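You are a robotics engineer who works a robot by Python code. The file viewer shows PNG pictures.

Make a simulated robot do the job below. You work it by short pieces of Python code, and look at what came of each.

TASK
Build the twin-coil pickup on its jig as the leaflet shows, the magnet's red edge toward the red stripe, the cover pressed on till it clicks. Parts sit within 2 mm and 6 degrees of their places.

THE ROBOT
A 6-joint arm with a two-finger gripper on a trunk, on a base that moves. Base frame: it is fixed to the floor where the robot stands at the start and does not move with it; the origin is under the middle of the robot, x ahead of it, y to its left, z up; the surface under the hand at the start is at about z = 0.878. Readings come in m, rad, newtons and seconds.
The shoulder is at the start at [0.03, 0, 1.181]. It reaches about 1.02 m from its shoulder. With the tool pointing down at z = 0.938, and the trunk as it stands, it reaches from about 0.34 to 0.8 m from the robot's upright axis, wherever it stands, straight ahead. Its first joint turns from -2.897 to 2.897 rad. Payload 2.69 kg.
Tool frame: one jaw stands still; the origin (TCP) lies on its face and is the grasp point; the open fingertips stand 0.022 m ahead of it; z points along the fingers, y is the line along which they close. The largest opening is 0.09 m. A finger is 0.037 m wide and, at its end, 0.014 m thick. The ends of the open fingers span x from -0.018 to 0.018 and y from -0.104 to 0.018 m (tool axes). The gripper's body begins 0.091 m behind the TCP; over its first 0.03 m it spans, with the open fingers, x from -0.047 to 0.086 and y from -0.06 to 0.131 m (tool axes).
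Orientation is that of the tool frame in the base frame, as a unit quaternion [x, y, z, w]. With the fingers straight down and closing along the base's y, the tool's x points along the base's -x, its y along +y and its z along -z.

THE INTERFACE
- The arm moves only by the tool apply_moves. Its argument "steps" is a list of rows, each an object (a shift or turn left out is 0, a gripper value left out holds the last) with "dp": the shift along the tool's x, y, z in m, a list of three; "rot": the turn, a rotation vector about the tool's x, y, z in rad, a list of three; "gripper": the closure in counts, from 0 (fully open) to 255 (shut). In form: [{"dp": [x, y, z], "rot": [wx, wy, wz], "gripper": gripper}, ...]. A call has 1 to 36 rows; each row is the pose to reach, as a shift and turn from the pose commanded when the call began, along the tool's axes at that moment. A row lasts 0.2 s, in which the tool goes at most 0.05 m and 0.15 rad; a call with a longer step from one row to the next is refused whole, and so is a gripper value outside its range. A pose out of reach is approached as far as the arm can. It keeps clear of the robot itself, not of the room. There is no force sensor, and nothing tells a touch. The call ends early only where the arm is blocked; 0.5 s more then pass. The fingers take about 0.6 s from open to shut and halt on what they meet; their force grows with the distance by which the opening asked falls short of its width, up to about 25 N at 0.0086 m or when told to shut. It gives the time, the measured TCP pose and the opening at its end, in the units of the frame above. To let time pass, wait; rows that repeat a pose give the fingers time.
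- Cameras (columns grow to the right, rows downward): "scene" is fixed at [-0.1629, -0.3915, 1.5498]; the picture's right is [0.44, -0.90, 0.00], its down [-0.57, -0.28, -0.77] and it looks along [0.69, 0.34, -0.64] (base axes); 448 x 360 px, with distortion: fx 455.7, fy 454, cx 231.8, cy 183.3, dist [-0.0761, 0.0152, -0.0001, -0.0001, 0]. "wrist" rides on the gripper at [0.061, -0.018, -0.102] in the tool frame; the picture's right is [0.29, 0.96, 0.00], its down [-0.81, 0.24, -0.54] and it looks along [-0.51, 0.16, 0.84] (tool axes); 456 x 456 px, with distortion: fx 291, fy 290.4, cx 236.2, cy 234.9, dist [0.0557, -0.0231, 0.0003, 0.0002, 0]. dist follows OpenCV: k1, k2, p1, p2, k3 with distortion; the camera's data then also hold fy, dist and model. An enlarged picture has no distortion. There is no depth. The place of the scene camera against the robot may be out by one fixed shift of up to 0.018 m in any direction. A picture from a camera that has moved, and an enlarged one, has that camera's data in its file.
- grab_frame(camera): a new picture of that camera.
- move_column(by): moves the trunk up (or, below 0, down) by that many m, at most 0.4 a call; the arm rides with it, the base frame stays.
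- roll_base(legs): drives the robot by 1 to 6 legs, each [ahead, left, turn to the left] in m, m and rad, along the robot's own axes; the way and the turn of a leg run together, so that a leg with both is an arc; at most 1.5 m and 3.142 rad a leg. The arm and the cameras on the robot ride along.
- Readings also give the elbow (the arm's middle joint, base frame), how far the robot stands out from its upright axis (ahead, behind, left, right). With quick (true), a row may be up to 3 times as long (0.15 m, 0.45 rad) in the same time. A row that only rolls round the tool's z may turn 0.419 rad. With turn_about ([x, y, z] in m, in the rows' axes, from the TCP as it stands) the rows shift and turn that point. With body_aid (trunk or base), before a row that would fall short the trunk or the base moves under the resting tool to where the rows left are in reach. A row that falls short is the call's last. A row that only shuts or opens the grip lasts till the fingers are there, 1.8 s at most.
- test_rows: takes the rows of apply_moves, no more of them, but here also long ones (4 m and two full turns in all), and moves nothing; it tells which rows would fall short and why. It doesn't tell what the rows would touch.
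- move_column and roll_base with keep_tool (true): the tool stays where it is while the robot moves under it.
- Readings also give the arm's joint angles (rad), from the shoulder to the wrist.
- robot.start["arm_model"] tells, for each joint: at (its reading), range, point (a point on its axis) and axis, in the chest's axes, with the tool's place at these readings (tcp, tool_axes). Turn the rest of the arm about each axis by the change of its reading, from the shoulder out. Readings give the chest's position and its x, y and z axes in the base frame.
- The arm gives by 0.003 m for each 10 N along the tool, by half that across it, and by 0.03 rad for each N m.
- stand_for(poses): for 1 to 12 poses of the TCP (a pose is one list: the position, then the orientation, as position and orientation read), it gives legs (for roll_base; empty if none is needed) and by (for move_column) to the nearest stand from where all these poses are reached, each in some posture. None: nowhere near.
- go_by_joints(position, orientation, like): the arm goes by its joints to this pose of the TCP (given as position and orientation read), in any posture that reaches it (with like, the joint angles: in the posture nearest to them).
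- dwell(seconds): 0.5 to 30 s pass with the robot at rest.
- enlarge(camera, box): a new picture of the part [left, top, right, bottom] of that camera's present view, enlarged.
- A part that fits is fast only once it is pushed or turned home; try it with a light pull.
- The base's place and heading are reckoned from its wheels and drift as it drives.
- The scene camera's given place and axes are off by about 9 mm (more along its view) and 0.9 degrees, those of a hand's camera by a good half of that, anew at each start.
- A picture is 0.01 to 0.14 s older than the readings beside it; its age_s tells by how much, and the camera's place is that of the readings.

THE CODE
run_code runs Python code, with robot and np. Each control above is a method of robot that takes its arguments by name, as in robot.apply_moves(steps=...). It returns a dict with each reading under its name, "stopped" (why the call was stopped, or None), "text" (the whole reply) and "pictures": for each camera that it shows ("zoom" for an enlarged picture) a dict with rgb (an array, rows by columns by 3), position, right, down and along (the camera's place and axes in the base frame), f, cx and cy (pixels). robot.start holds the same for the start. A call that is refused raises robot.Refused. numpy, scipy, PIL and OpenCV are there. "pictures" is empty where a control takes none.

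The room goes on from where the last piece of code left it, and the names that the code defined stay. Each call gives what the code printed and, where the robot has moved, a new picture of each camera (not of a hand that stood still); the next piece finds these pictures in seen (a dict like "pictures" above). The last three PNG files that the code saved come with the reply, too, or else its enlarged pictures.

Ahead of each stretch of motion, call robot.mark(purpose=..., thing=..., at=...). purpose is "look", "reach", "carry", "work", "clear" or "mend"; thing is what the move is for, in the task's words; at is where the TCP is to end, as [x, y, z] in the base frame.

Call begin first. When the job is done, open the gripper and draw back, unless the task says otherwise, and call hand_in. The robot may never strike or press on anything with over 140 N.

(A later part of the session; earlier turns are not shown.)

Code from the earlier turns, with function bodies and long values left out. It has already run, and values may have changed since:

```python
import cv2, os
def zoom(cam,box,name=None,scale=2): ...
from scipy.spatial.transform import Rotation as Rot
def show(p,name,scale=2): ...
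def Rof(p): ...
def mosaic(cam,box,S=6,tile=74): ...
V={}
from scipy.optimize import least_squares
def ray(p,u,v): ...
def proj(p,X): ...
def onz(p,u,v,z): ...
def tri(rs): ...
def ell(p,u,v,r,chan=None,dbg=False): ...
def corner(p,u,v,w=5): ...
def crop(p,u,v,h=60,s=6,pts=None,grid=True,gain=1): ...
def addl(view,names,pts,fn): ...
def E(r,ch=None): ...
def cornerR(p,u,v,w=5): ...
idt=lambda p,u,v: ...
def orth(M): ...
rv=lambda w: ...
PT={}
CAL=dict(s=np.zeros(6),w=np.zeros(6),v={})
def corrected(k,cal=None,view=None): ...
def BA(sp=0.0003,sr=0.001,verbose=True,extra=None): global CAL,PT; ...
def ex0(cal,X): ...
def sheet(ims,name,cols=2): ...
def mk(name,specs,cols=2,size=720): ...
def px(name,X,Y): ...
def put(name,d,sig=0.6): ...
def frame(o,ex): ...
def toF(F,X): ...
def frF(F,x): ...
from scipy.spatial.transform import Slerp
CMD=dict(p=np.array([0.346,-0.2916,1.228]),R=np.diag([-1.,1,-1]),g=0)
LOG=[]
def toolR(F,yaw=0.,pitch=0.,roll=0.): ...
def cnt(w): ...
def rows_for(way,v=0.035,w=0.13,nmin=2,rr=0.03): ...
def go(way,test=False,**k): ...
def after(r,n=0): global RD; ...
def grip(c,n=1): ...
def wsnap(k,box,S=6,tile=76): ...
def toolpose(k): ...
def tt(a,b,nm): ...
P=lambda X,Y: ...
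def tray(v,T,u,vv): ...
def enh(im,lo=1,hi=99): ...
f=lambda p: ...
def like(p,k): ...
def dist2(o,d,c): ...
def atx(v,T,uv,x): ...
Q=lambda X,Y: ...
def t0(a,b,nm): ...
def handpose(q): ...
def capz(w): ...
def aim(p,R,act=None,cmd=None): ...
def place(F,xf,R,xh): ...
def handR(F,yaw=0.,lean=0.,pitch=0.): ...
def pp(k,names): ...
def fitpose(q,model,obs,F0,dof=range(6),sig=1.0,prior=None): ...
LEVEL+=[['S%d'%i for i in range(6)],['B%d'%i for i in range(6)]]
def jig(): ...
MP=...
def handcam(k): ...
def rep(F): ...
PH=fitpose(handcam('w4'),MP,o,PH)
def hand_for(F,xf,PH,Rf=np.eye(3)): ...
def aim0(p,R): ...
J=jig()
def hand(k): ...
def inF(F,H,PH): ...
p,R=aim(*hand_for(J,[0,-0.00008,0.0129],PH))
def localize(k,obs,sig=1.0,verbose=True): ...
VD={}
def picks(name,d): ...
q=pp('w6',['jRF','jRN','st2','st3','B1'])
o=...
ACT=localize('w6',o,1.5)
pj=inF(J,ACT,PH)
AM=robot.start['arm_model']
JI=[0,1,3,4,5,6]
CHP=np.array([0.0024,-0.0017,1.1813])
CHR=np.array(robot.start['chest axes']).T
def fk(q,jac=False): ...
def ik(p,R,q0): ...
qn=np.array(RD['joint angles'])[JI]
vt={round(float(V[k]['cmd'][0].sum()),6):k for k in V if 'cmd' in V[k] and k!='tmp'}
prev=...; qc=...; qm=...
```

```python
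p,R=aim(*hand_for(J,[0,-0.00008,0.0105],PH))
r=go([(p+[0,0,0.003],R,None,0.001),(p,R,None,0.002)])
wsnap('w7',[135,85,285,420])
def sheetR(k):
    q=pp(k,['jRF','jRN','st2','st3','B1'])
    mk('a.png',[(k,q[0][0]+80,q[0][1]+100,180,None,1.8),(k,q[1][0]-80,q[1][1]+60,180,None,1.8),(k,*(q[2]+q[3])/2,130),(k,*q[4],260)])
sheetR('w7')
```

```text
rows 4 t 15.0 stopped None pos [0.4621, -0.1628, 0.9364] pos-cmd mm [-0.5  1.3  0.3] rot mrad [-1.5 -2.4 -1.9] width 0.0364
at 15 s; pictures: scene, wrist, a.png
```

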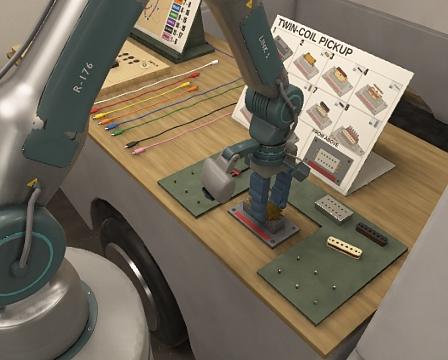

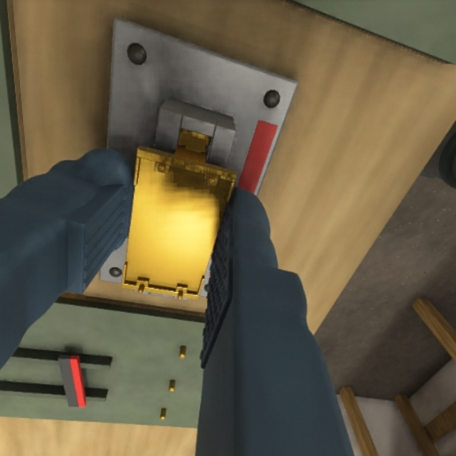

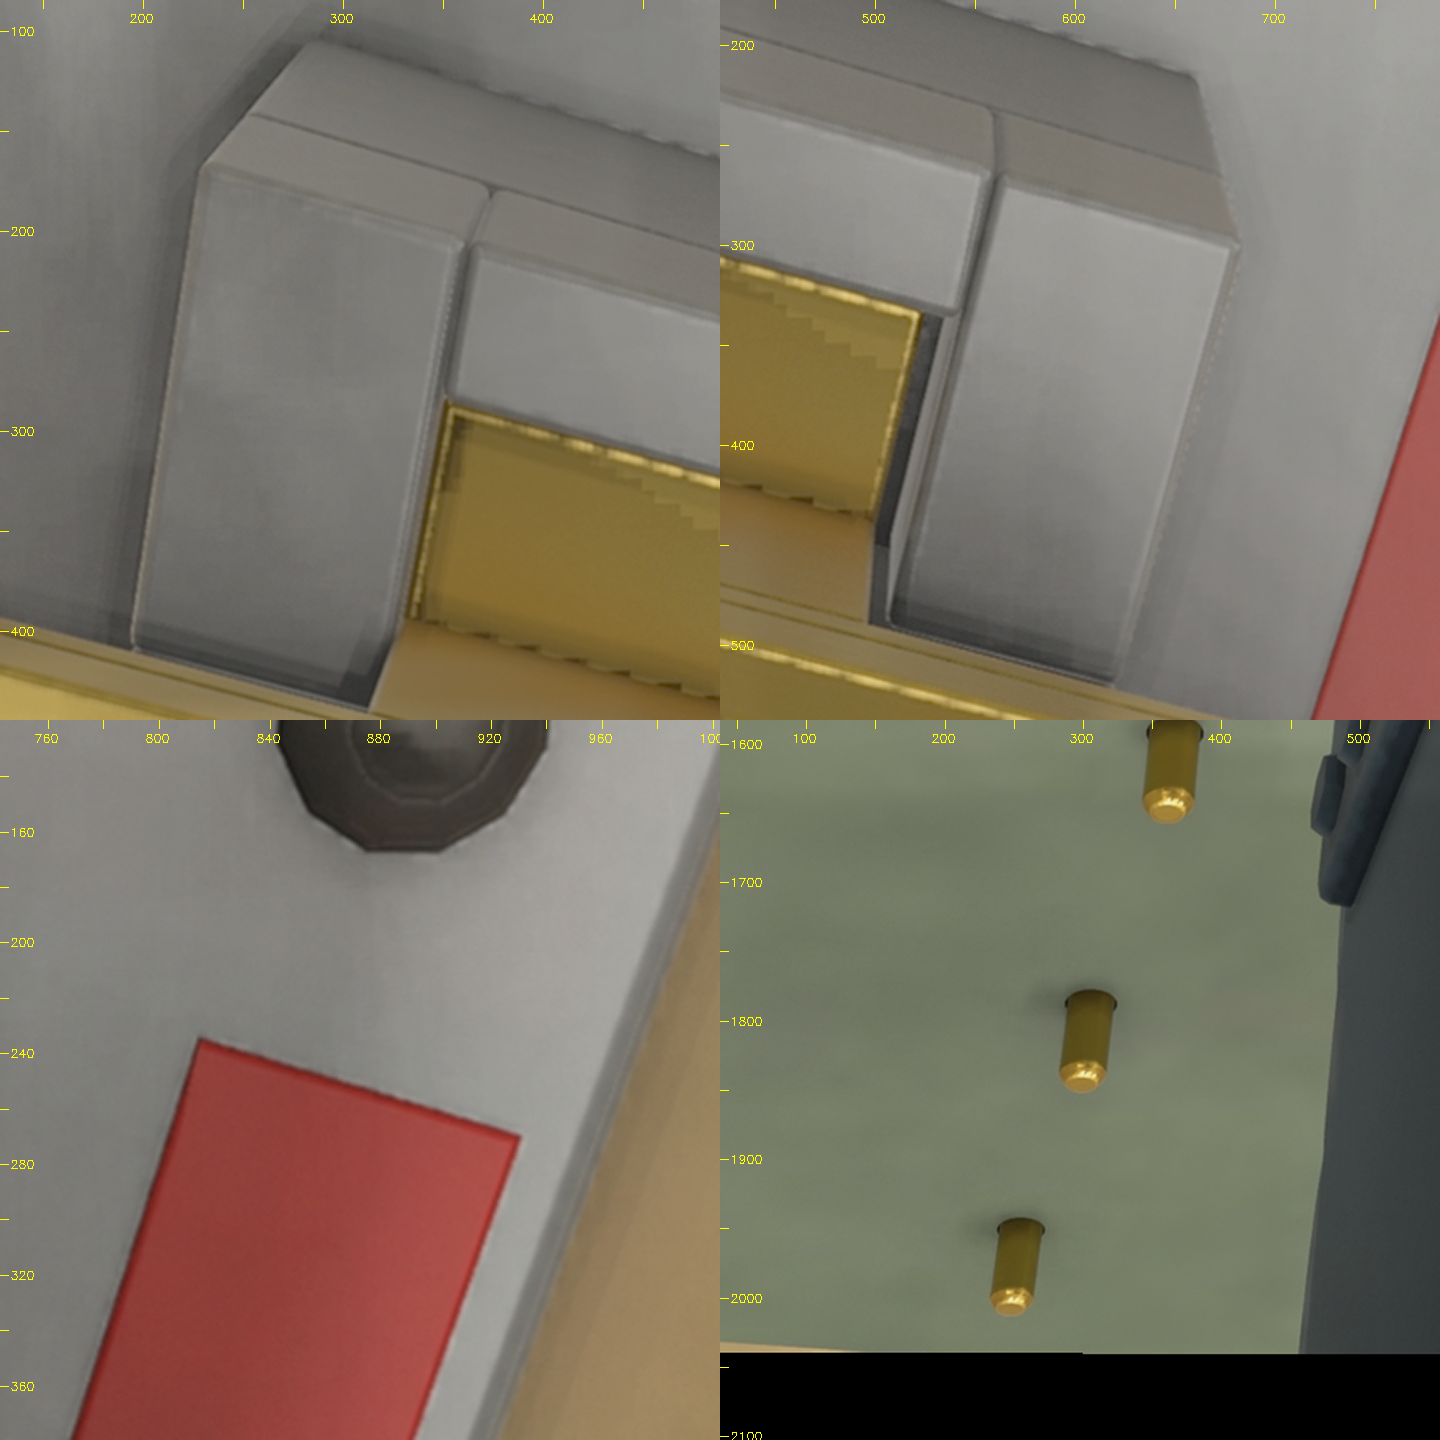

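```python
o=picks('a.png',dict(jRF=(202,169),jRN=(1241,245),kRF=(444,398),kRN=(956,320),iRN=(886,624),bRN=(1196,76),st2=(198,1039),st3=(521,1138),B2=(1167,812),B1=(1082,1083),B0=(1011,1307)))
ACT=localize('w7',o,1.5)
pj=inF(J,ACT,PH)
print(proj(handcam('w7'),frF(PH,[MP['fRF'],MP['fRN']])),px('a.png',446,404),px('a.png',925,315))
p,R=aim(*hand_for(J,[0,-0.00008,0.0046],PH))
print((p-CMD['p'])*1e3)
```

```text
loc [-0.02 -0.19  0.13 -0.56  0.66 -0.43] res {'jRF': 0.9, 'jRN': 0.6, 'kRF': 0.8, 'kRN': 2.6, 'iRN': 2.0, 'bRN': 1.9, 'st2': 0.2, 'st3': 0.2, 'B2': 0.5, 'B1': 0.4, 'B0': 0.5}
w7 hand-cmd mm [-0.96  2.51  1.46] mrad [-0.5  0.5 -5.3]
part at mm [ 0.02 -0.56  8.57] deg [0.15 0.11 0.08]
[[350.4298 283.9317]
 [526.1051 333.3699]] ('w7', (351.75, 286.75)) ('w7', (525.25, 335.25))
[-0.4653  0.2018 -4.0295]
at 15 s; pictures: none, as the robot has not moved
```

```python
r=go([(p,R,None,0.002)])
robot.mark(purpose='clear',thing='base plate',at=[float(x) for x in p])
r=grip(cnt(0.046))
wsnap('w8',[110,85,285,420]); show(V['w8'],'b.png',0.7)
sheetR('w8')
```

```text
rows 3 t 15.7 stopped None pos [0.4606, -0.1613, 0.932] pos-cmd mm [-1.5  2.6 -0.1] rot mrad [0.1 4.5 1.1] width 0.0364
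rows 1 t 16.5 stopped None pos [0.462, -0.1636, 0.9325] pos-cmd mm [-0.1  0.3  0.4] rot mrad [ 1.8  5.7 -0.6] width 0.0451
at 17 s; pictures: scene, wrist, b.png, a.png
```

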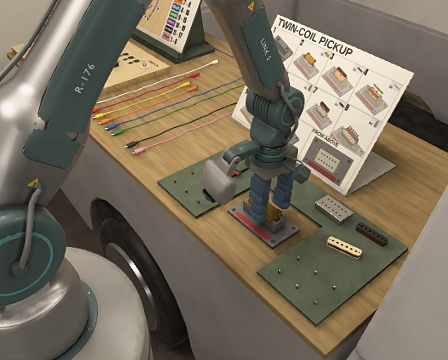

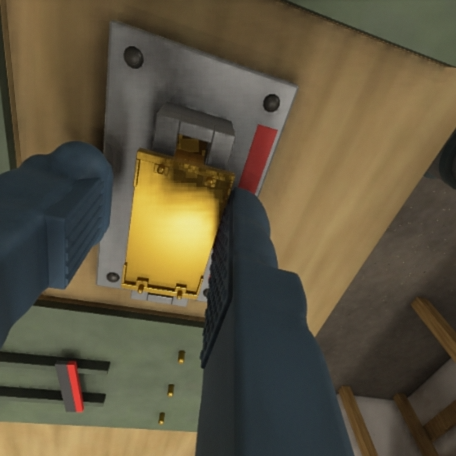

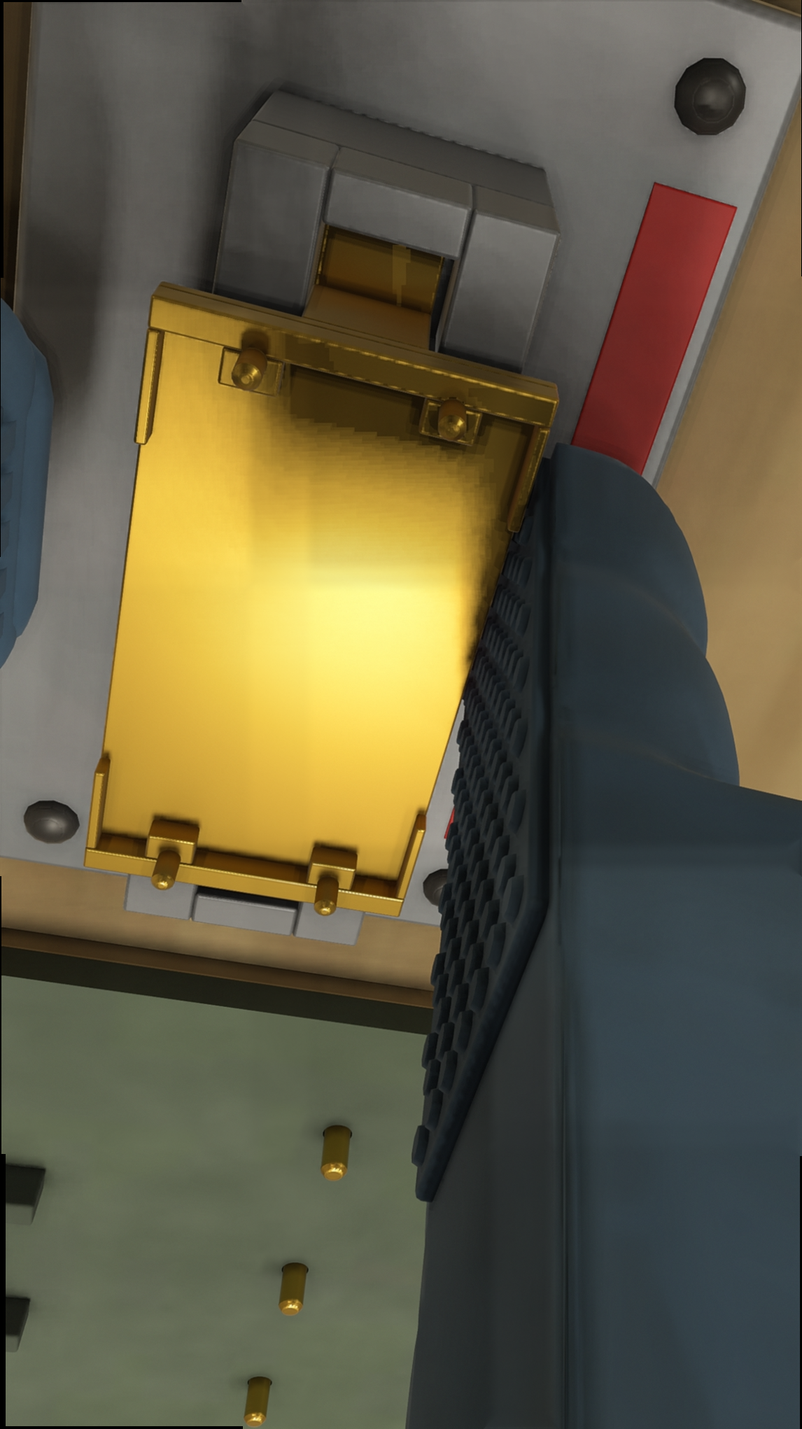

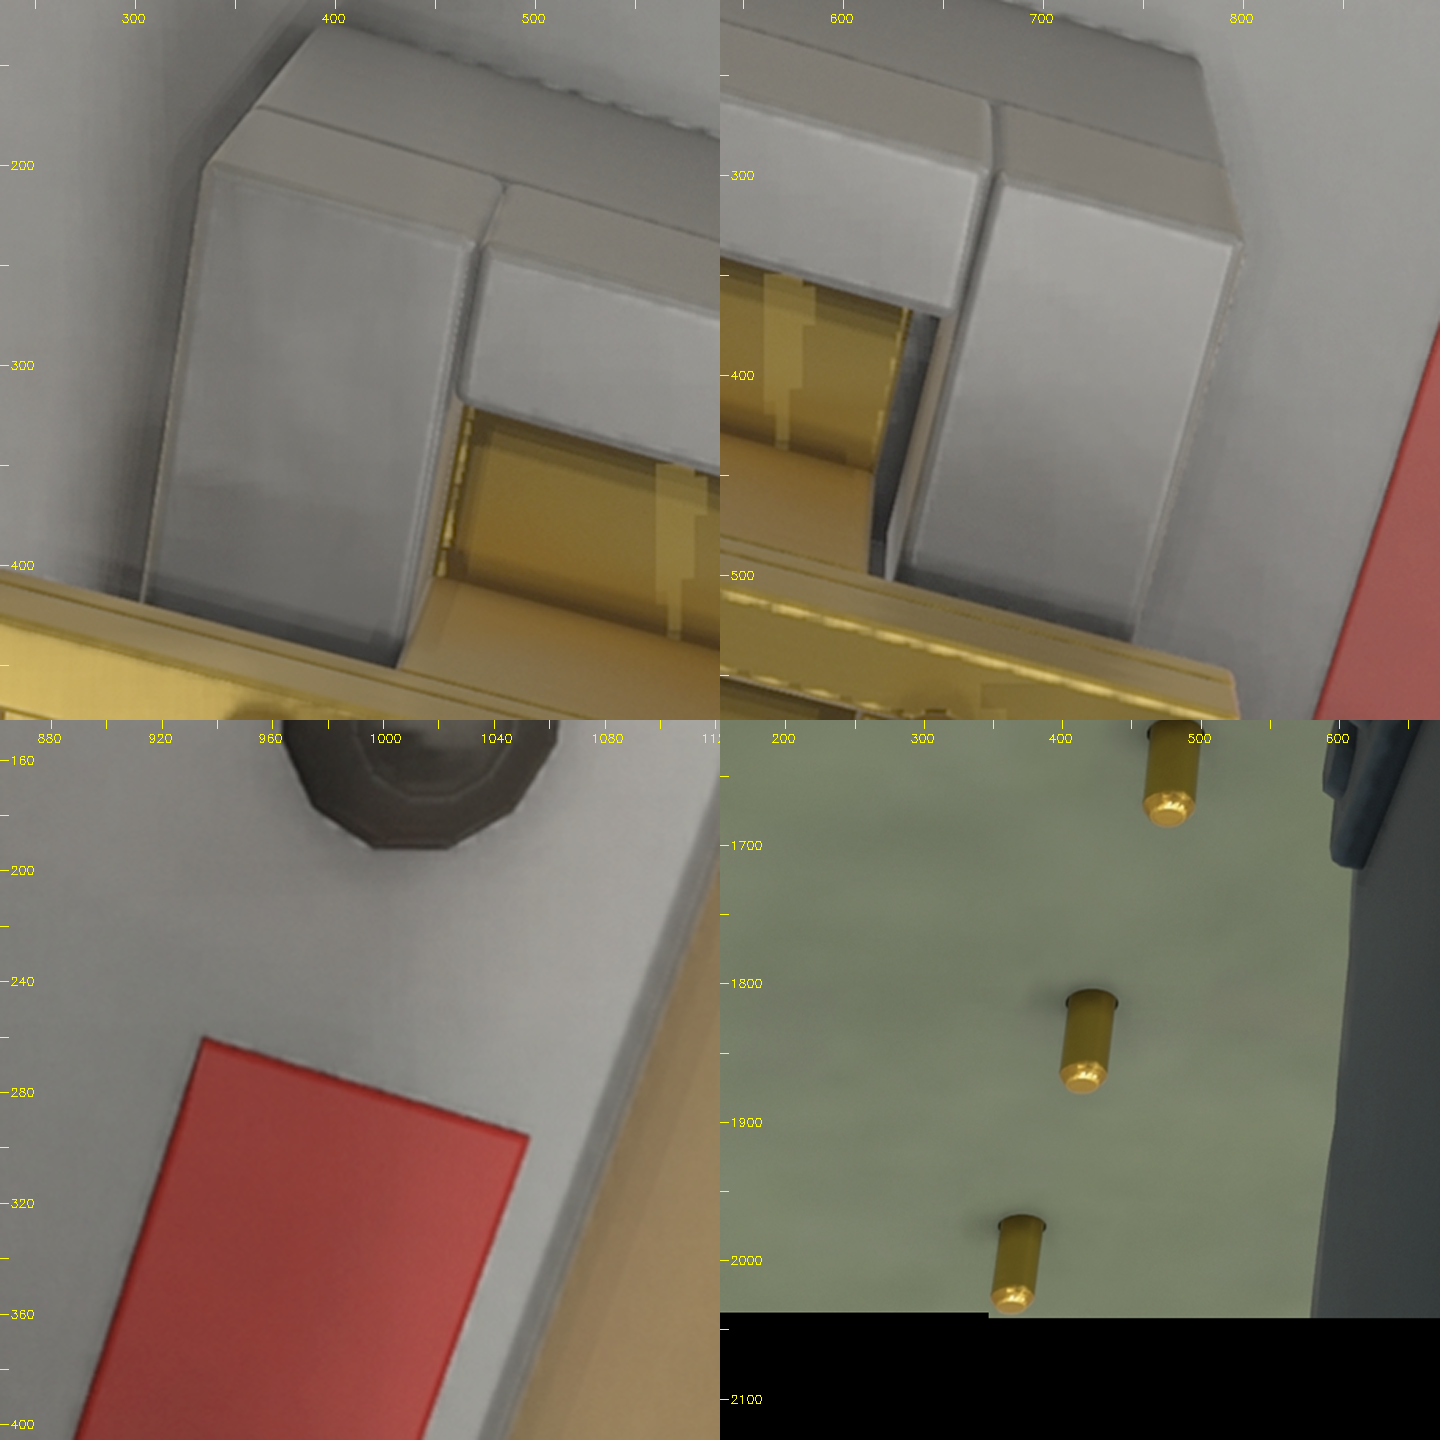

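```python
o=picks('a.png',dict(jRF=(205,165),jRN=(1244,243),kRF=(457,402),kRN=(955,318),bRN=(1199,60),st2=(202,1038),st3=(530,1137),B2=(1168,815),B1=(1083,1084),B0=(1012,1305)))
ACT=localize('w8',o,1.5)
k=1/0.7
o={n:(u*k,v*k) for n,(u,v) in dict(pRF=(152,296),pRN=(559,403),pLF=(85,864),pLN=(400,916),gRF=(246,376),gRN=(451,424),gLF=(162,881),gLN=(324,907)).items()}
PH=fitpose(handcam('w8'),MP,o,PH); pj=inF(J,ACT,PH)
def endframe(F): return F[0],F[1]@rv([0,0,-np.pi/2])   # its y runs along the part, toward the left end
Mg=frame(sum(PT[n] for n in('gmLF','gmLN','gmRF','gmRN'))/4,PT['gmLF']+PT['gmLN']-PT['gmRF']-PT['gmRN'])
for n in('gmLF','gmLN','gmRF','gmRN','gmLm','raR','raRb'): print(n,np.round(toF(Mg,PT[n])*1e3,2))
Rg=handR(endframe(Mg),lean=7.5)
pg=place(Mg,[0.031+0.003,0,0.014],Rg,[0,0.0003,0.0153])
OFF=np.array([-0.0012,0.0023,0.0016])
p,R=aim0(pg,Rg)
up=CMD['p']+CMD['R']@[0,0.003,0]+[0,0,0.028]
way=[(up,None,None,0.014),((up+p)/2+[0,0,0.018],Slerp([0,1],Rot.from_matrix([CMD['R'],R]))(0.55).as_matrix(),cnt(0.06)),(p,R,cnt(0.071))]
go(way,test=True)
robot.mark(purpose='reach',thing='magnet',at=[float(x) for x in p])
r=go(way)
wsnap('w9',[0,100,260,330]); show(V['w9'],'a.png',0.8)
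```

```text
loc [ 0.15 -0.14 -0.04 -0.45  1.33 -0.03] res {'jRF': 1.2, 'jRN': 1.0, 'kRF': 1.5, 'kRN': 2.3, 'bRN': 0.7, 'st2': 0.1, 'st3': 0.8, 'B2': 0.8, 'B1': 0.5, 'B0': 0.5}
w8 hand-cmd mm [-1.26  1.14  1.76] mrad [ 2.7  5.4 -3.1]
fit rms px 1.80 delta [ 1.32 -0.32 -1.51  3.15 -0.12 -1.76]
part at mm [-0.   -0.62  3.3 ] deg [ 0.51 -0.06  0.02]
gmLF [31.1  -6.18 -0.11]
gmLN [30.93  6.18 -0.04]
gmRF [-31.19  -6.     0.27]
gmRN [-30.84   6.    -0.12]
gmLm [30.99  1.45  0.01]
raR [-19.58  26.2   -3.56]
raRb [-19.23  26.05 -10.95]
21 every row is in reach
rows 21 t 21.8 stopped None pos [0.6024, 0.0013, 0.9289] pos-cmd mm [-2.1  2.  -1.6] rot mrad [-1.1  1.8  2.2] width 0.0759
at 22 s; pictures: scene, wrist, a.png
```

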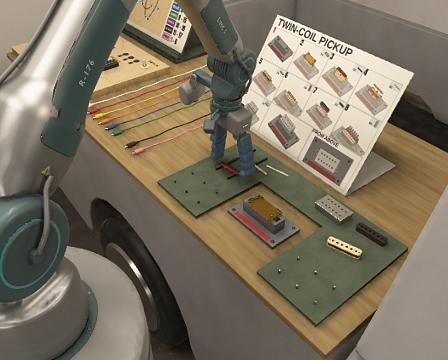

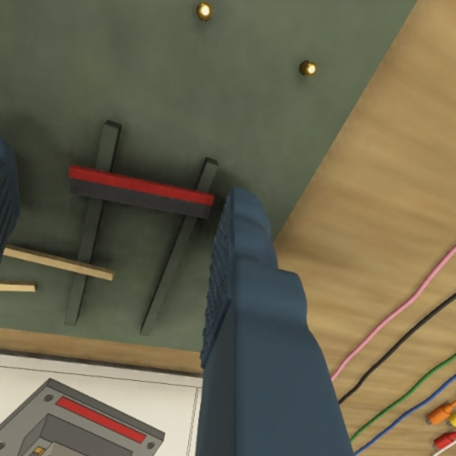

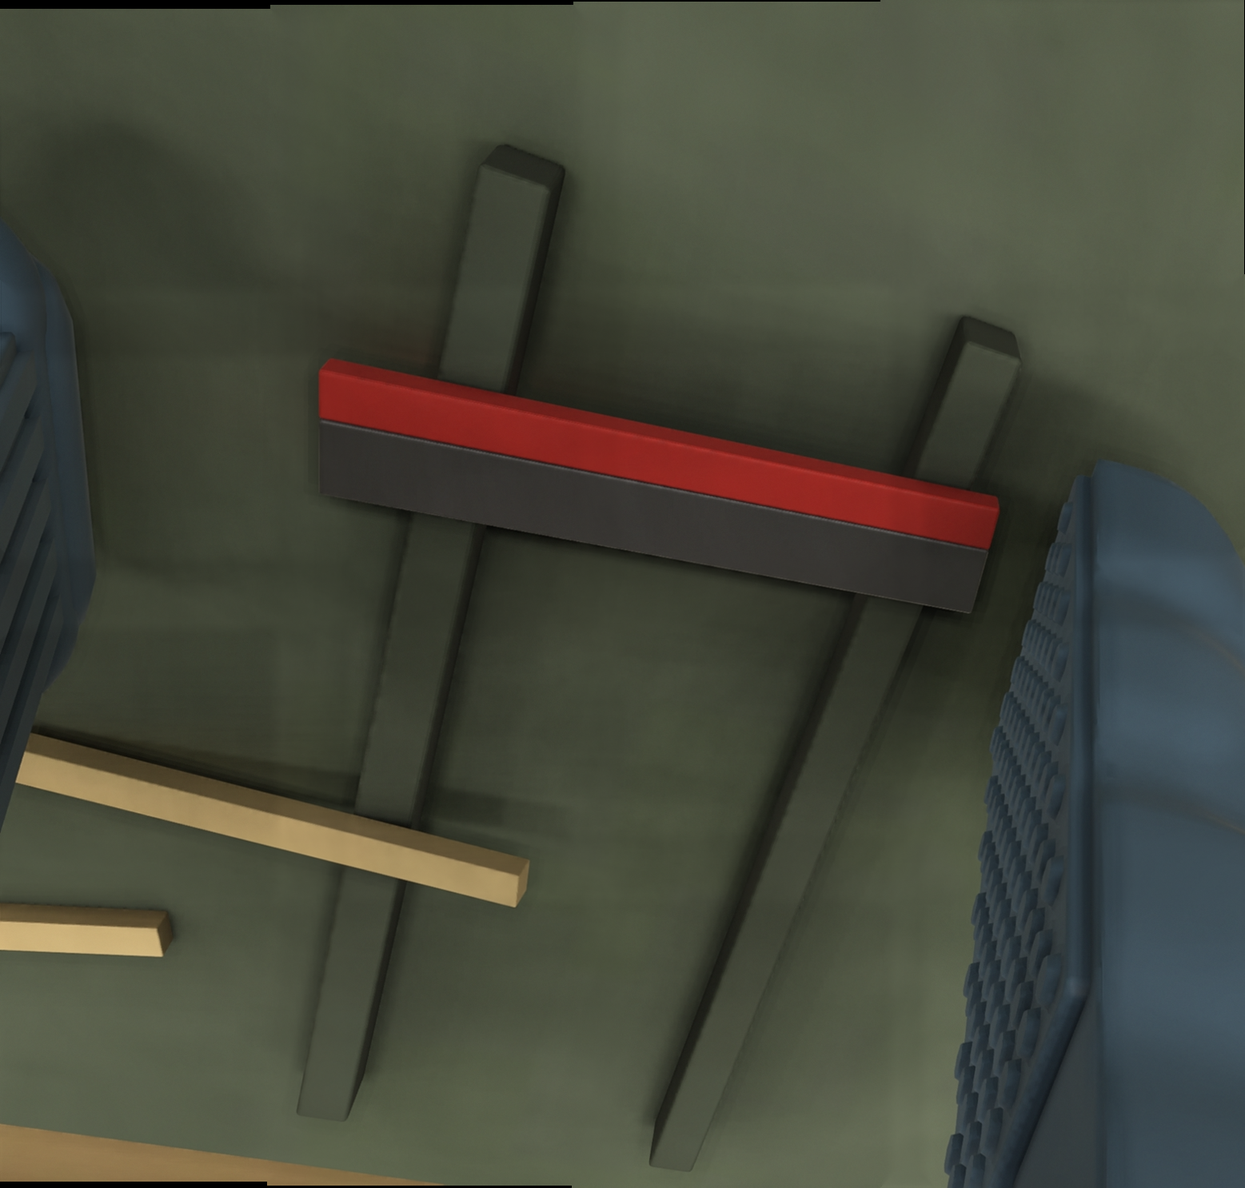

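```python
wsnap('w9',[0,0,330,330])
q=pp('w9',['gmRN','gmLN','raR','aLN','cLN','B4','B3'])
mk('a.png',[('w9',q[0][0],q[0][1]+70,120,None,1.8),('w9',q[1][0]-20,q[1][1]+50,120,None,1.8),('w9',*q[2],80,None,1.8),('w9',*q[3],80),('w9',*q[4],80),('w9',*q[5],60),('w9',*q[6],60),('w9',120,q[0][1]+130,240,None,1.8)],cols=3,size=480)
print(RD['joint angles'])
```

```text
[0.049, 0.761, 0.0, 1.752, 0.222, 0.606, 0.072]
at 22 s; pictures: a.png
```

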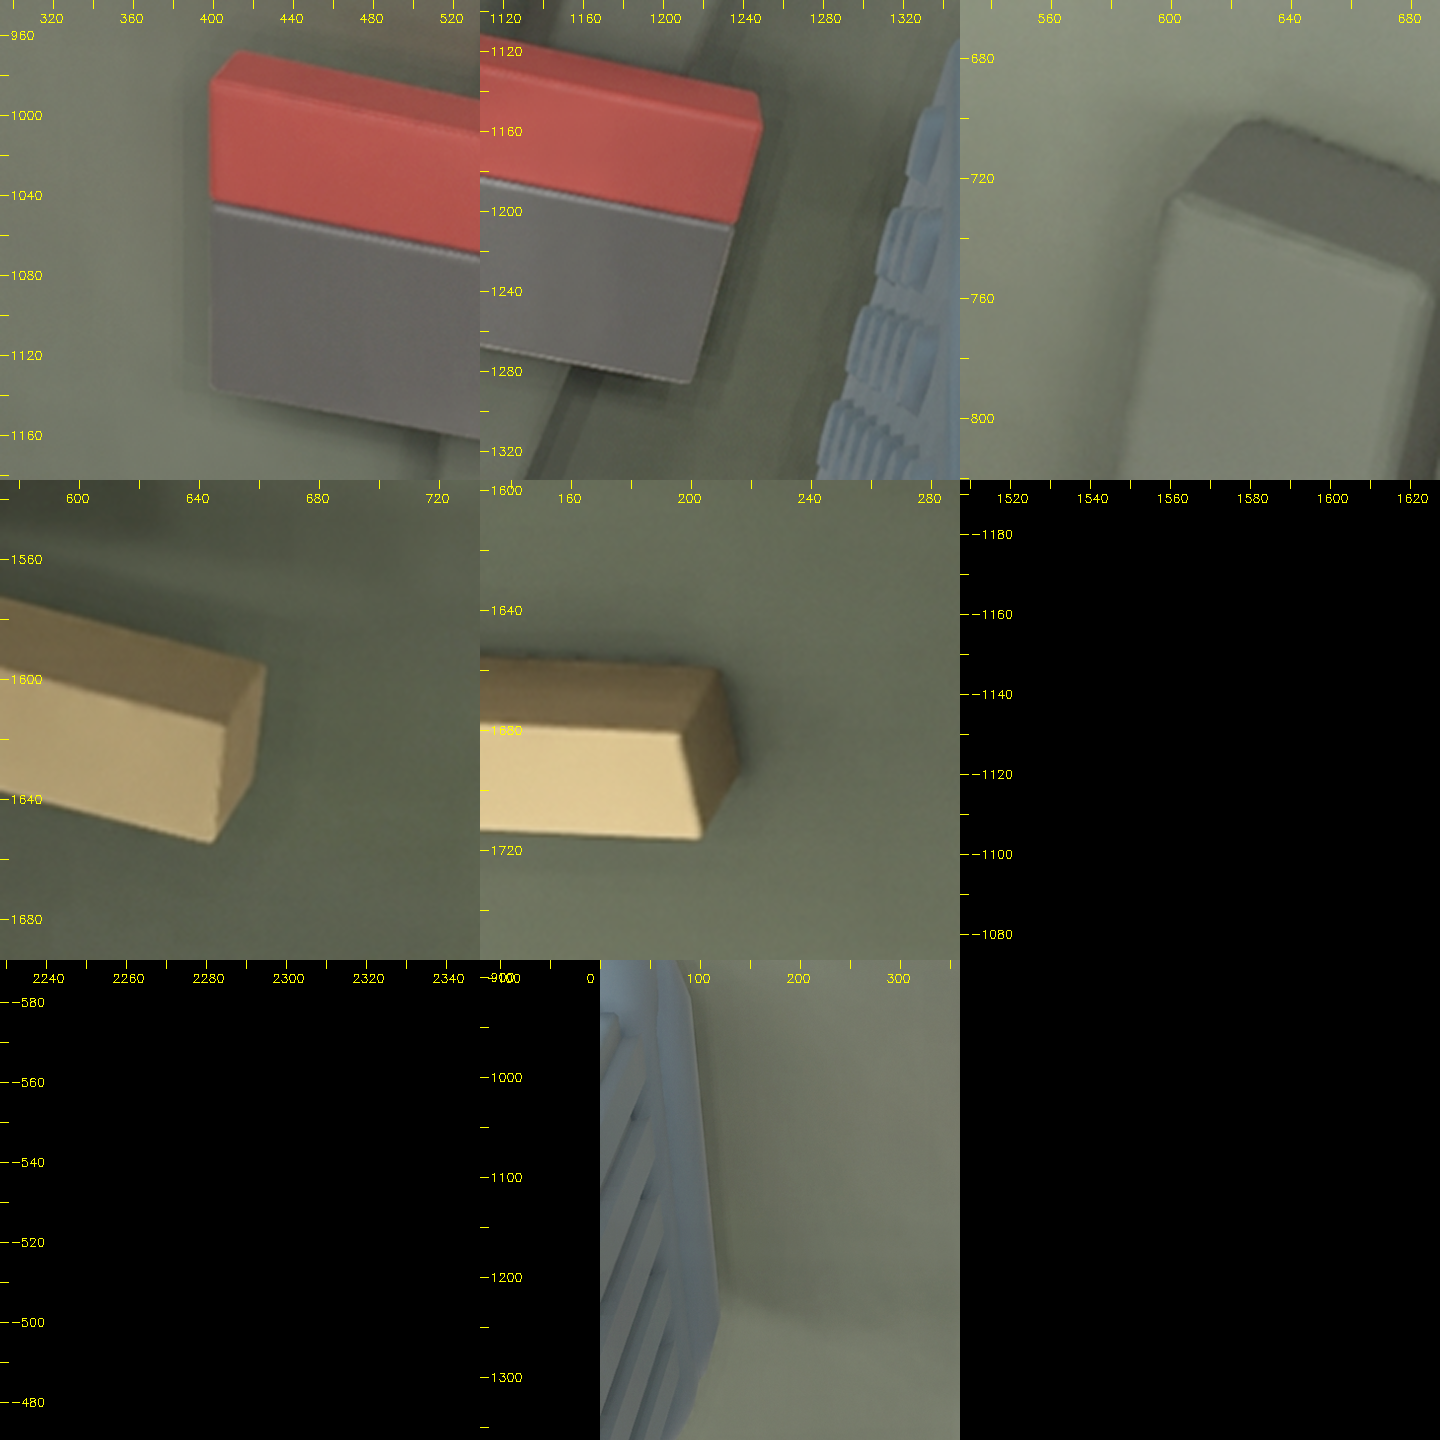

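```python
put('a.png',dict(gmRN=(209,81),gmRm=(210,201),gmRF=(209,389),gmLN=(764,126),gmLm=(737,225),gmLF=(692,385),raR=(1166,195),raRl=(1433,285),aLN=(225,725),aLF=(213,845),cLN=(680,733),cLF=(703,840)),sig=1.2)
cs=[px('a.png',692,1005)[1],px('a.png',706,1160)[1],px('a.png',720,1315)[1]]
hc=handcam('w9')
for uv in cs:
    o_,d=ray(hc,*uv); n=np.array([d[2],-d[1]]); n/=np.linalg.norm(n)
    from scipy.optimize import brentq
    w_=brentq(lambda w:(np.array([-(w+0.0067),capz(w)])-o_[1:])@n+0.007,0.05,0.09); print('gap from silhouette',w_)
q=pp('w9',['B1','B0'])
mk('a.png',[('w9',*q[0],60),('w9',*q[1],60)],size=360)
```

```text
gap from silhouette 0.07651266562269153
gap from silhouette 0.07652391013832398
gap from silhouette 0.07653633713152158
at 22 s; pictures: a.png
```

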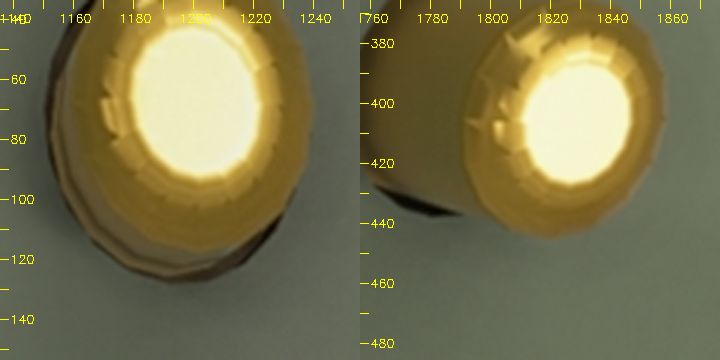

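```python
put('a.png',dict(B1=(196,103),B0=(578,124)),sig=1.0)
LEVEL+=[['gmLF','gmLN','gmRF','gmRN','gmLm','gmRm'],['cLN','cLF','cRN','cRF']]
def rebuild(**k):
    global J
    keep=dict(CAL['v']); BA(sp=0.001,sr=0.002,**k)
    for kk,x in keep.items(): CAL['v'].setdefault(kk,x)
    J=jig()
rebuild()
ACT=hand('w9')
Mg=frame(sum(PT[n] for n in('gmLF','gmLN','gmRF','gmRN'))/4,PT['gmLF']+PT['gmLN']-PT['gmRF']-PT['gmRN'])
for n in('gmLF','gmLN','gmRF','gmRN','gmLm','raR','raRb'): print(n,np.round(toF(Mg,PT[n])*1e3,2))
Rg=handR(endframe(Mg),lean=7.5)
pg=place(Mg,[0.031+0.0012,0,0.0],Rg,[0,0.0003,0.0153])
p,R=aim(pg,Rg); print((p-CMD['p'])*1e3)
robot.mark(purpose='reach',thing='magnet',at=[float(x) for x in p])
r=go([(p,R,cnt(0.068),0.005)])
def sheetM(k,X,h=120,extra=[],gain=1.8):
    q=proj(corrected(k),np.array(X)); mk('a.png',[(k,*u,h,None,gain) for u in q]+extra,cols=3,size=480)
wsnap('w10',[10,130,260,300])
sheetM('w10',[(PT['gmRN']+PT['gmRF'])/2,(PT['gmLN']+PT['gmLF'])/2,PT['aLN']])
```

```text
cost 62.87064739245365 n 657
scene [ 0.002  -0.0035 -0.0107 -0.0048  0.0071 -0.0111] [0.0024 0.0032 0.0031 0.0011 0.0025 0.0024]
wrist [ 0.0066 -0.0017 -0.0003  0.0042  0.0083  0.0063] [0.001  0.0022 0.0032 0.0013 0.0021 0.003 ]
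w0 [-0.06  0.45 -0.57  1.22  1.41  0.64]
w1 [-0.04  0.4   1.11 -1.01 -1.84  0.01]
w2 [ 0.51 -1.13 -0.27 -0.   -1.2  -1.33]
w5 [-0.58  0.29  0.79  2.11 -0.56  0.41]
w9 [ 0.19 -0.11 -1.07  2.94  0.63  0.08]
s0 rms 0.47 []
w0 rms 0.44 [('pRN', np.float64(1.4))]
w1 rms 0.53 []
w2 rms 0.58 []
w5 rms 0.86 []
w9 rms 0.43 []
w9 hand-cmd mm [-1.98  2.58  0.56] mrad [3.  0.3 1.2]
gmLF [30.92 -6.14 -0.02]
gmLN [30.88  6.14 -0.02]
gmRF [-30.9   -6.1    0.04]
gmRN [-30.91   6.1   -0.01]
gmLm [30.92  1.51 -0.  ]
raR [-19.62  26.24  -3.47]
raRb [-19.08  26.02 -10.98]
[ -0.6555  -1.7854 -12.1723]
rows 4 t 23.1 stopped None pos [0.6017, -0.001, 0.9177] pos-cmd mm [-2.2  1.5 -0.6] rot mrad [-2.1  2.8 -0.1] width 0.0681
at 23 s; pictures: scene, wrist, a.png
```

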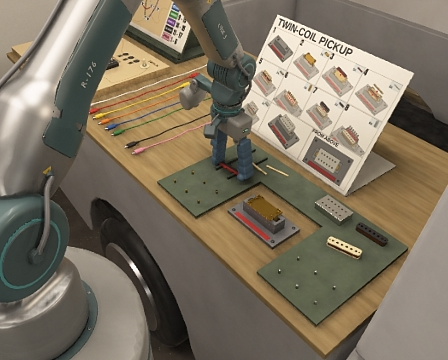

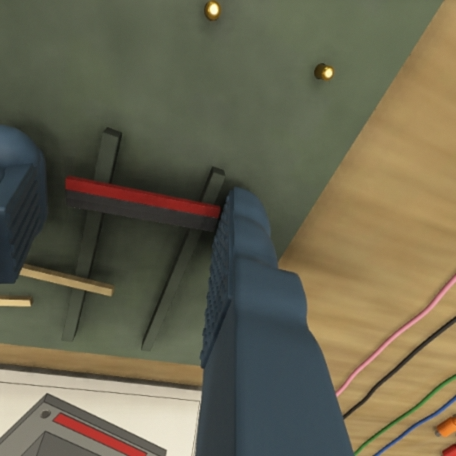

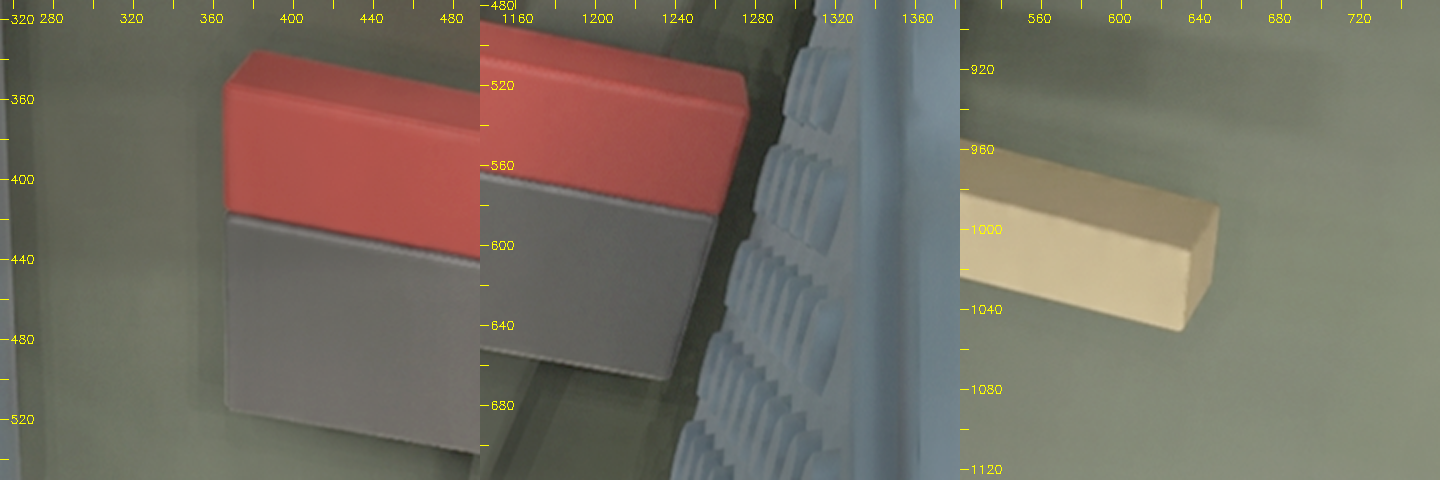

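```python
o=picks('a.png',dict(gmRN=(223,86),gmRm=(224,212),gmRF=(226,410),gmLN=(751,111),gmLm=(720,215),gmLF=(669,381),aLN=(1190,249),aLF=(1183,332)))
ACT=localize('w10',o,1.0)
print(np.round(toF(ACT,np.array([PT[n] for n in('gmLN','gmLF','gmRN','gmRF')]))*1e3,2))
```

```text
loc [-0.14  0.47 -0.25  0.69 -1.2  -1.12] res {'gmRN': 0.3, 'gmRm': 0.6, 'gmRF': 0.9, 'gmLN': 0.6, 'gmLm': 0.6, 'gmLF': 0.5, 'aLN': 0.7, 'aLF': 0.3}
w10 hand-cmd mm [-1.65  2.45  1.17] mrad [-0.6  0.8 -2. ]
[[  6.51  -1.02  15.75]
 [ -5.78  -0.94  15.78]
 [  6.26 -62.31   7.89]
 [ -5.93 -62.25   7.86]]
at 23 s; pictures: none, as the robot has not moved
```

```python
def cnt(w):
    a=np.degrees(np.arcsin((w-0.0406)/0.0965)); return int(np.clip(round((30.7-a)/55.6*255),0,255))
def close_on(w,squeeze,dp=(0,0,0),n=3):
    "ease the fixed face up to the part while the jaw closes"
    g0=CMD['g']; g1=cnt(w-0.0005); g2=cnt(w-squeeze) if w>squeeze else 255; dp=np.array(dp,float)
    rows=[dict(dp=[float(x) for x in dp*min(1,(i+1)/(n-1))],gripper=int(round(g0+(g1-g0)*(i+1)/n))) for i in range(n)]
    rows+=[dict(dp=[float(x) for x in dp],gripper=int((g1+g2)//2)),dict(dp=[float(x) for x in dp],gripper=g2),dict(dp=[float(x) for x in dp],gripper=g2)]
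    r=robot.apply_moves(steps=rows); CMD['p']=CMD['p']+CMD['R']@dp; CMD['g']=g2; after(r,len(rows)); return r
r=close_on(0.062,0.005,(0,-0.0007,0.0003))
up=CMD['p']+[0,0,0.02]
robot.mark(purpose='carry',thing='magnet',at=[float(x) for x in up])
r=go([(up,None,None,0.01)])
MM={n:toF(Mg,PT[n]) for n in('gmLN','gmLF','gmRN','gmRF','gmLm','gmRm')}
PH=(toF(ACT,Mg[0])+[0,0.0013,-0.0003],ACT[1].T@Mg[1])
def sheetH(k,X,h=120,extra=[],gain=1.8,name='a.png'):
    q=proj(handcam(k),np.array(X)); mk(name,[(k,*u,h,None,gain) for u in q]+extra,cols=3,size=480)
wsnap('w11',[10,130,260,260])
sheetH('w11',frF(PH,[[-0.031,0,0],[0.031,0,0]]))
```

```text
rows 6 t 25.3 stopped None pos [0.6026, -0.0018, 0.9203] pos-cmd mm [-1.1  1.3  2.3] rot mrad [-12.    4.4  -2.1] width 0.0574
rows 3 t 27.3 stopped None pos [0.6029, -0.0004, 0.9371] pos-cmd mm [-0.8  2.7 -0.9] rot mrad [-4.4  1.1 -0.2] width 0.0563
at 27 s; pictures: scene, wrist, a.png
```

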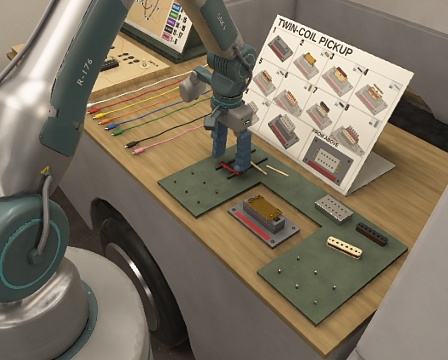

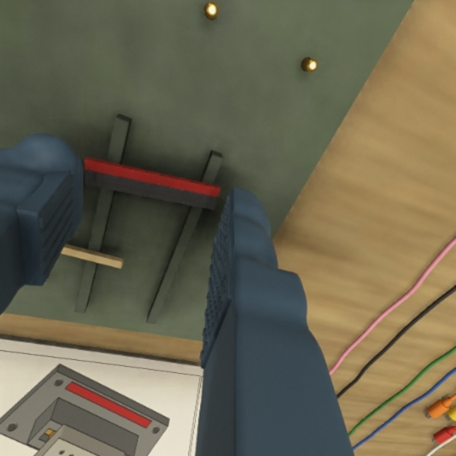

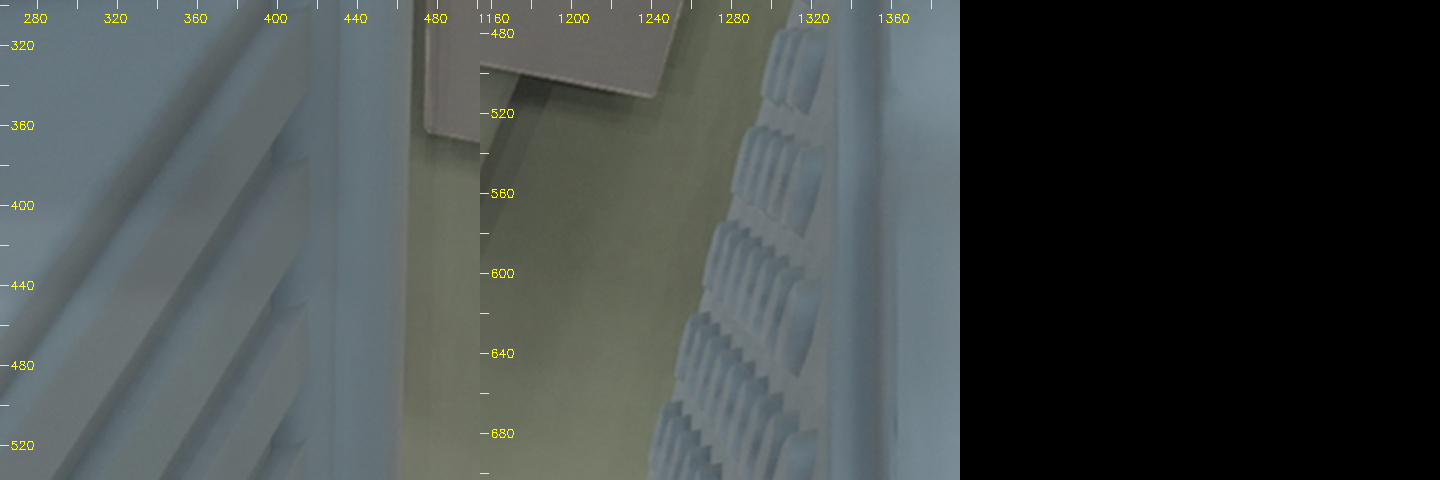

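```python
wsnap('w11',[40,0,330,330])
q=pp('w11',['gmRN','gmLN','raR','aLN','B1','B0'])
mk('a.png',[('w11',q[0][0]+30,q[0][1]+70,120,None,1.8),('w11',q[1][0]+10,q[1][1]+50,120,None,1.8),('w11',*q[2],80,None,1.8),('w11',*q[3],80),('w11',*q[4],60),('w11',*q[5],60)],cols=3,size=480)
p_=zoom('scene',[205,135,275,191],'b.png')
```

```text
at 27 s; pictures: a.png, b.png
```

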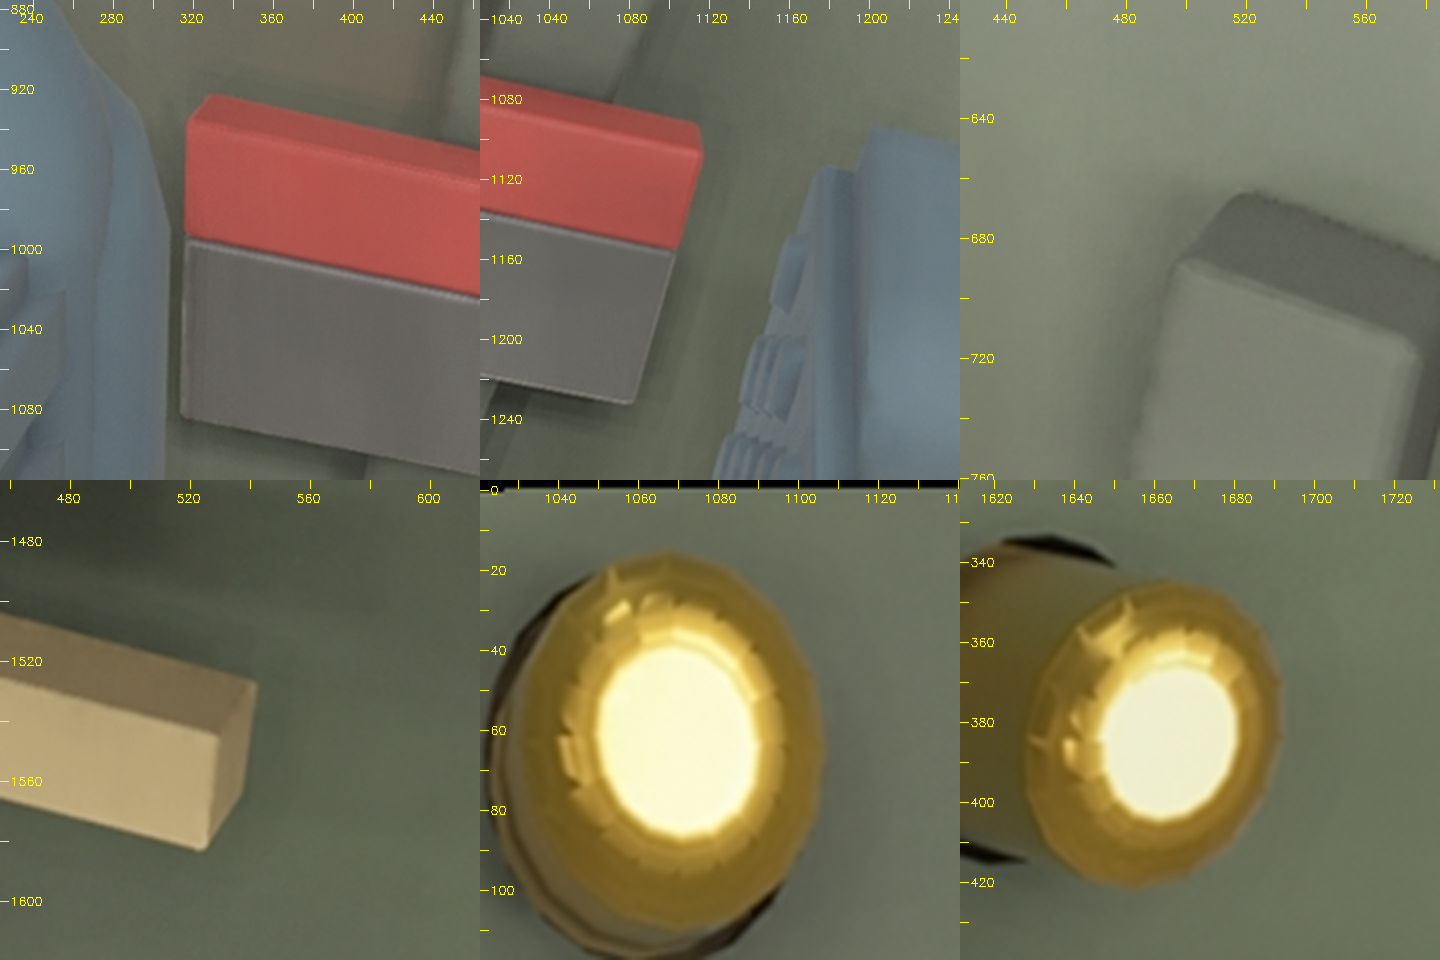

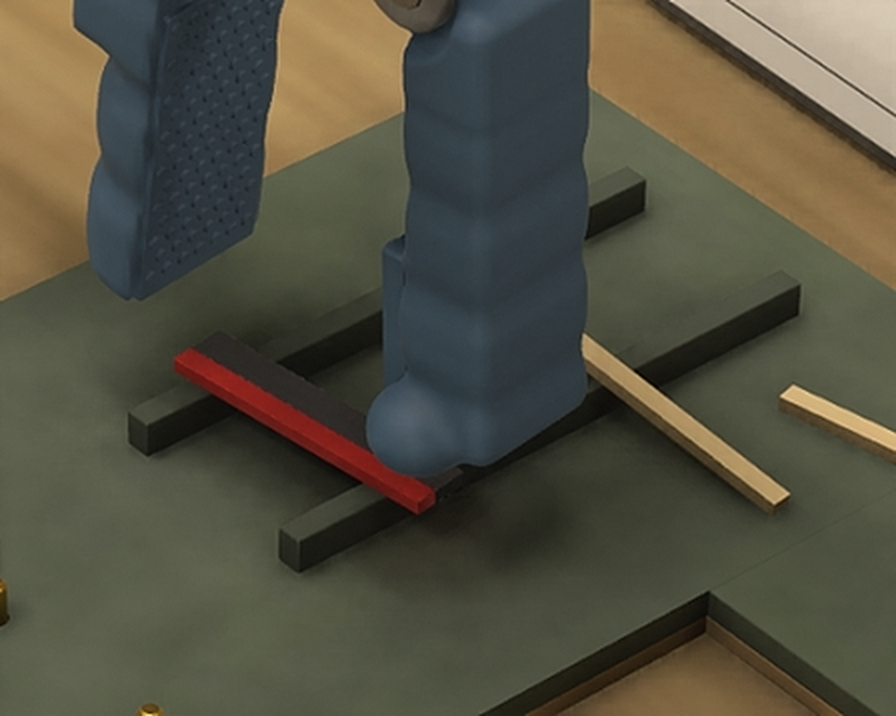

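```python
o=picks('a.png',dict(raR=(1175,256),raRl=(1420,345),aLN=(218,737),aLF=(206,852),B1=(678,741),B0=(1169,742)))
ACT=localize('w11',o,1.0)
om=picks('a.png',dict(gmRN=(187,124),gmRm=(186,234),gmRF=(181,416),gmLN=(705,153),gmLm=(676,250),gmLF=(634,404)))
Mg2=fitpose(corrected('w11'),MM,om,Mg)
Z=like(p_,'s0'); Z['cam']='scene'
g=enh(cv2.resize(p_['rgb'][60:170,30:150],None,fx=7,fy=7,interpolation=cv2.INTER_CUBIC))
pts=[[x,0.0003,z] for x in(-0.018,0,0.018) for z in(0.019,0.022)]+[[0,0.0003,0.0]]
for u in proj(Z,frF(ACT,pts)): cv2.drawMarker(g,(int((u[0]-30+.5)*7),int((u[1]-60+.5)*7)),(255,0,0),0,11,1)
show(g,'a.png',1)
```

```text
loc [-0.24  0.73 -0.24 -0.42  0.1   0.03] res {'raR': 0.6, 'raRl': 0.4, 'aLN': 0.7, 'aLF': 0.5, 'B1': 0.6, 'B0': 0.5}
w11 hand-cmd mm [-0.57  2.31  1.14] mrad [-3.5 -0.7 -1.7]
fit rms px 0.58 delta [ 0.89 -0.12 -0.1   7.09  0.31  4.53]
at 27 s; pictures: a.png
```

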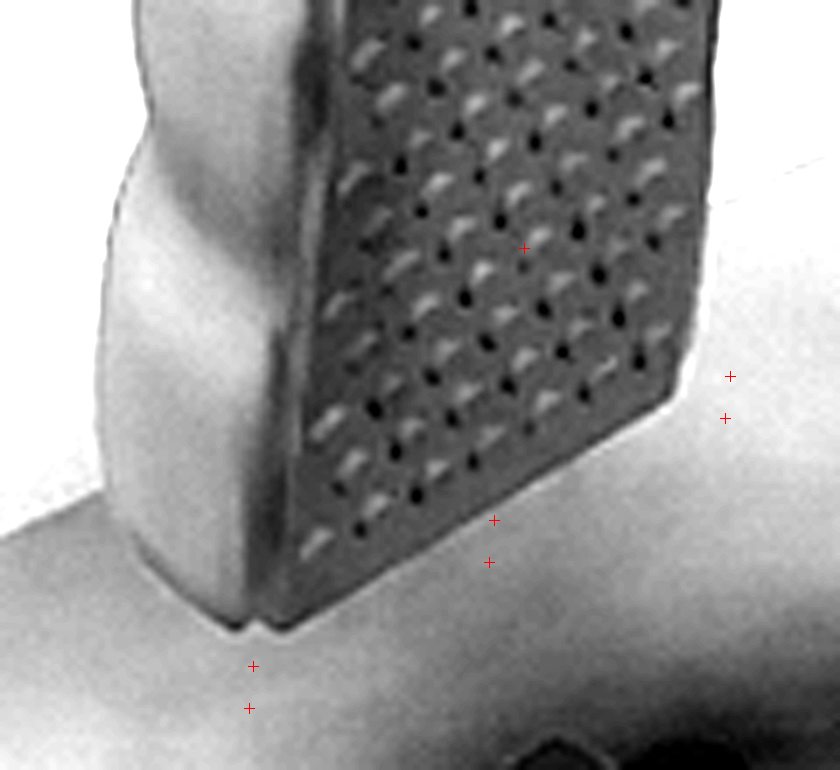

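```python
def capz(w): return -0.0887+np.sqrt(0.0963**2-(w+0.0067-0.0455)**2)
print(capz(0.047),capz(0.062),capz(0.076),capz(0.0045))
Mg=frame(Mg2[0],Mg2[1][:,0])
Rg=handR(endframe(Mg),lean=9.8)
pg=place(Mg,[0.031+0.0013,0,0.0],Rg,[0,0.0003,0.0150])
print('roller centre in magnet frame',toF(Mg,pg+Rg@[0,-0.0687-0.0013,capz(0.062)])*1e3)
p,R=aim(pg,Rg); print((p-CMD['p'])*1e3)
robot.mark(purpose='mend',thing='magnet',at=[float(x) for x in p])
r=go([(p+[0,0,0.015],R,cnt(0.069),0.002),(p,R,None,0.005)])
wsnap('w12',[10,130,260,300])
sheetM('w12',[frF(Mg,[-0.031,0,0]),frF(Mg,[0.031,0,0]),PT['aLN']])
```

```text
0.0072502475244332065 0.004763629289686794 0.0001248276103027468 0.0012844430999047612
roller centre in magnet frame [-38.7165  -0.      -1.8787]
[ -1.1015   1.3194 -20.6996]
rows 8 t 29.4 stopped None pos [0.6007, -0.0012, 0.9171] pos-cmd mm [-1.9  0.6 -0.2] rot mrad [ 1.5 -0.5  2.1] width 0.0682
at 29 s; pictures: scene, wrist, a.png
```

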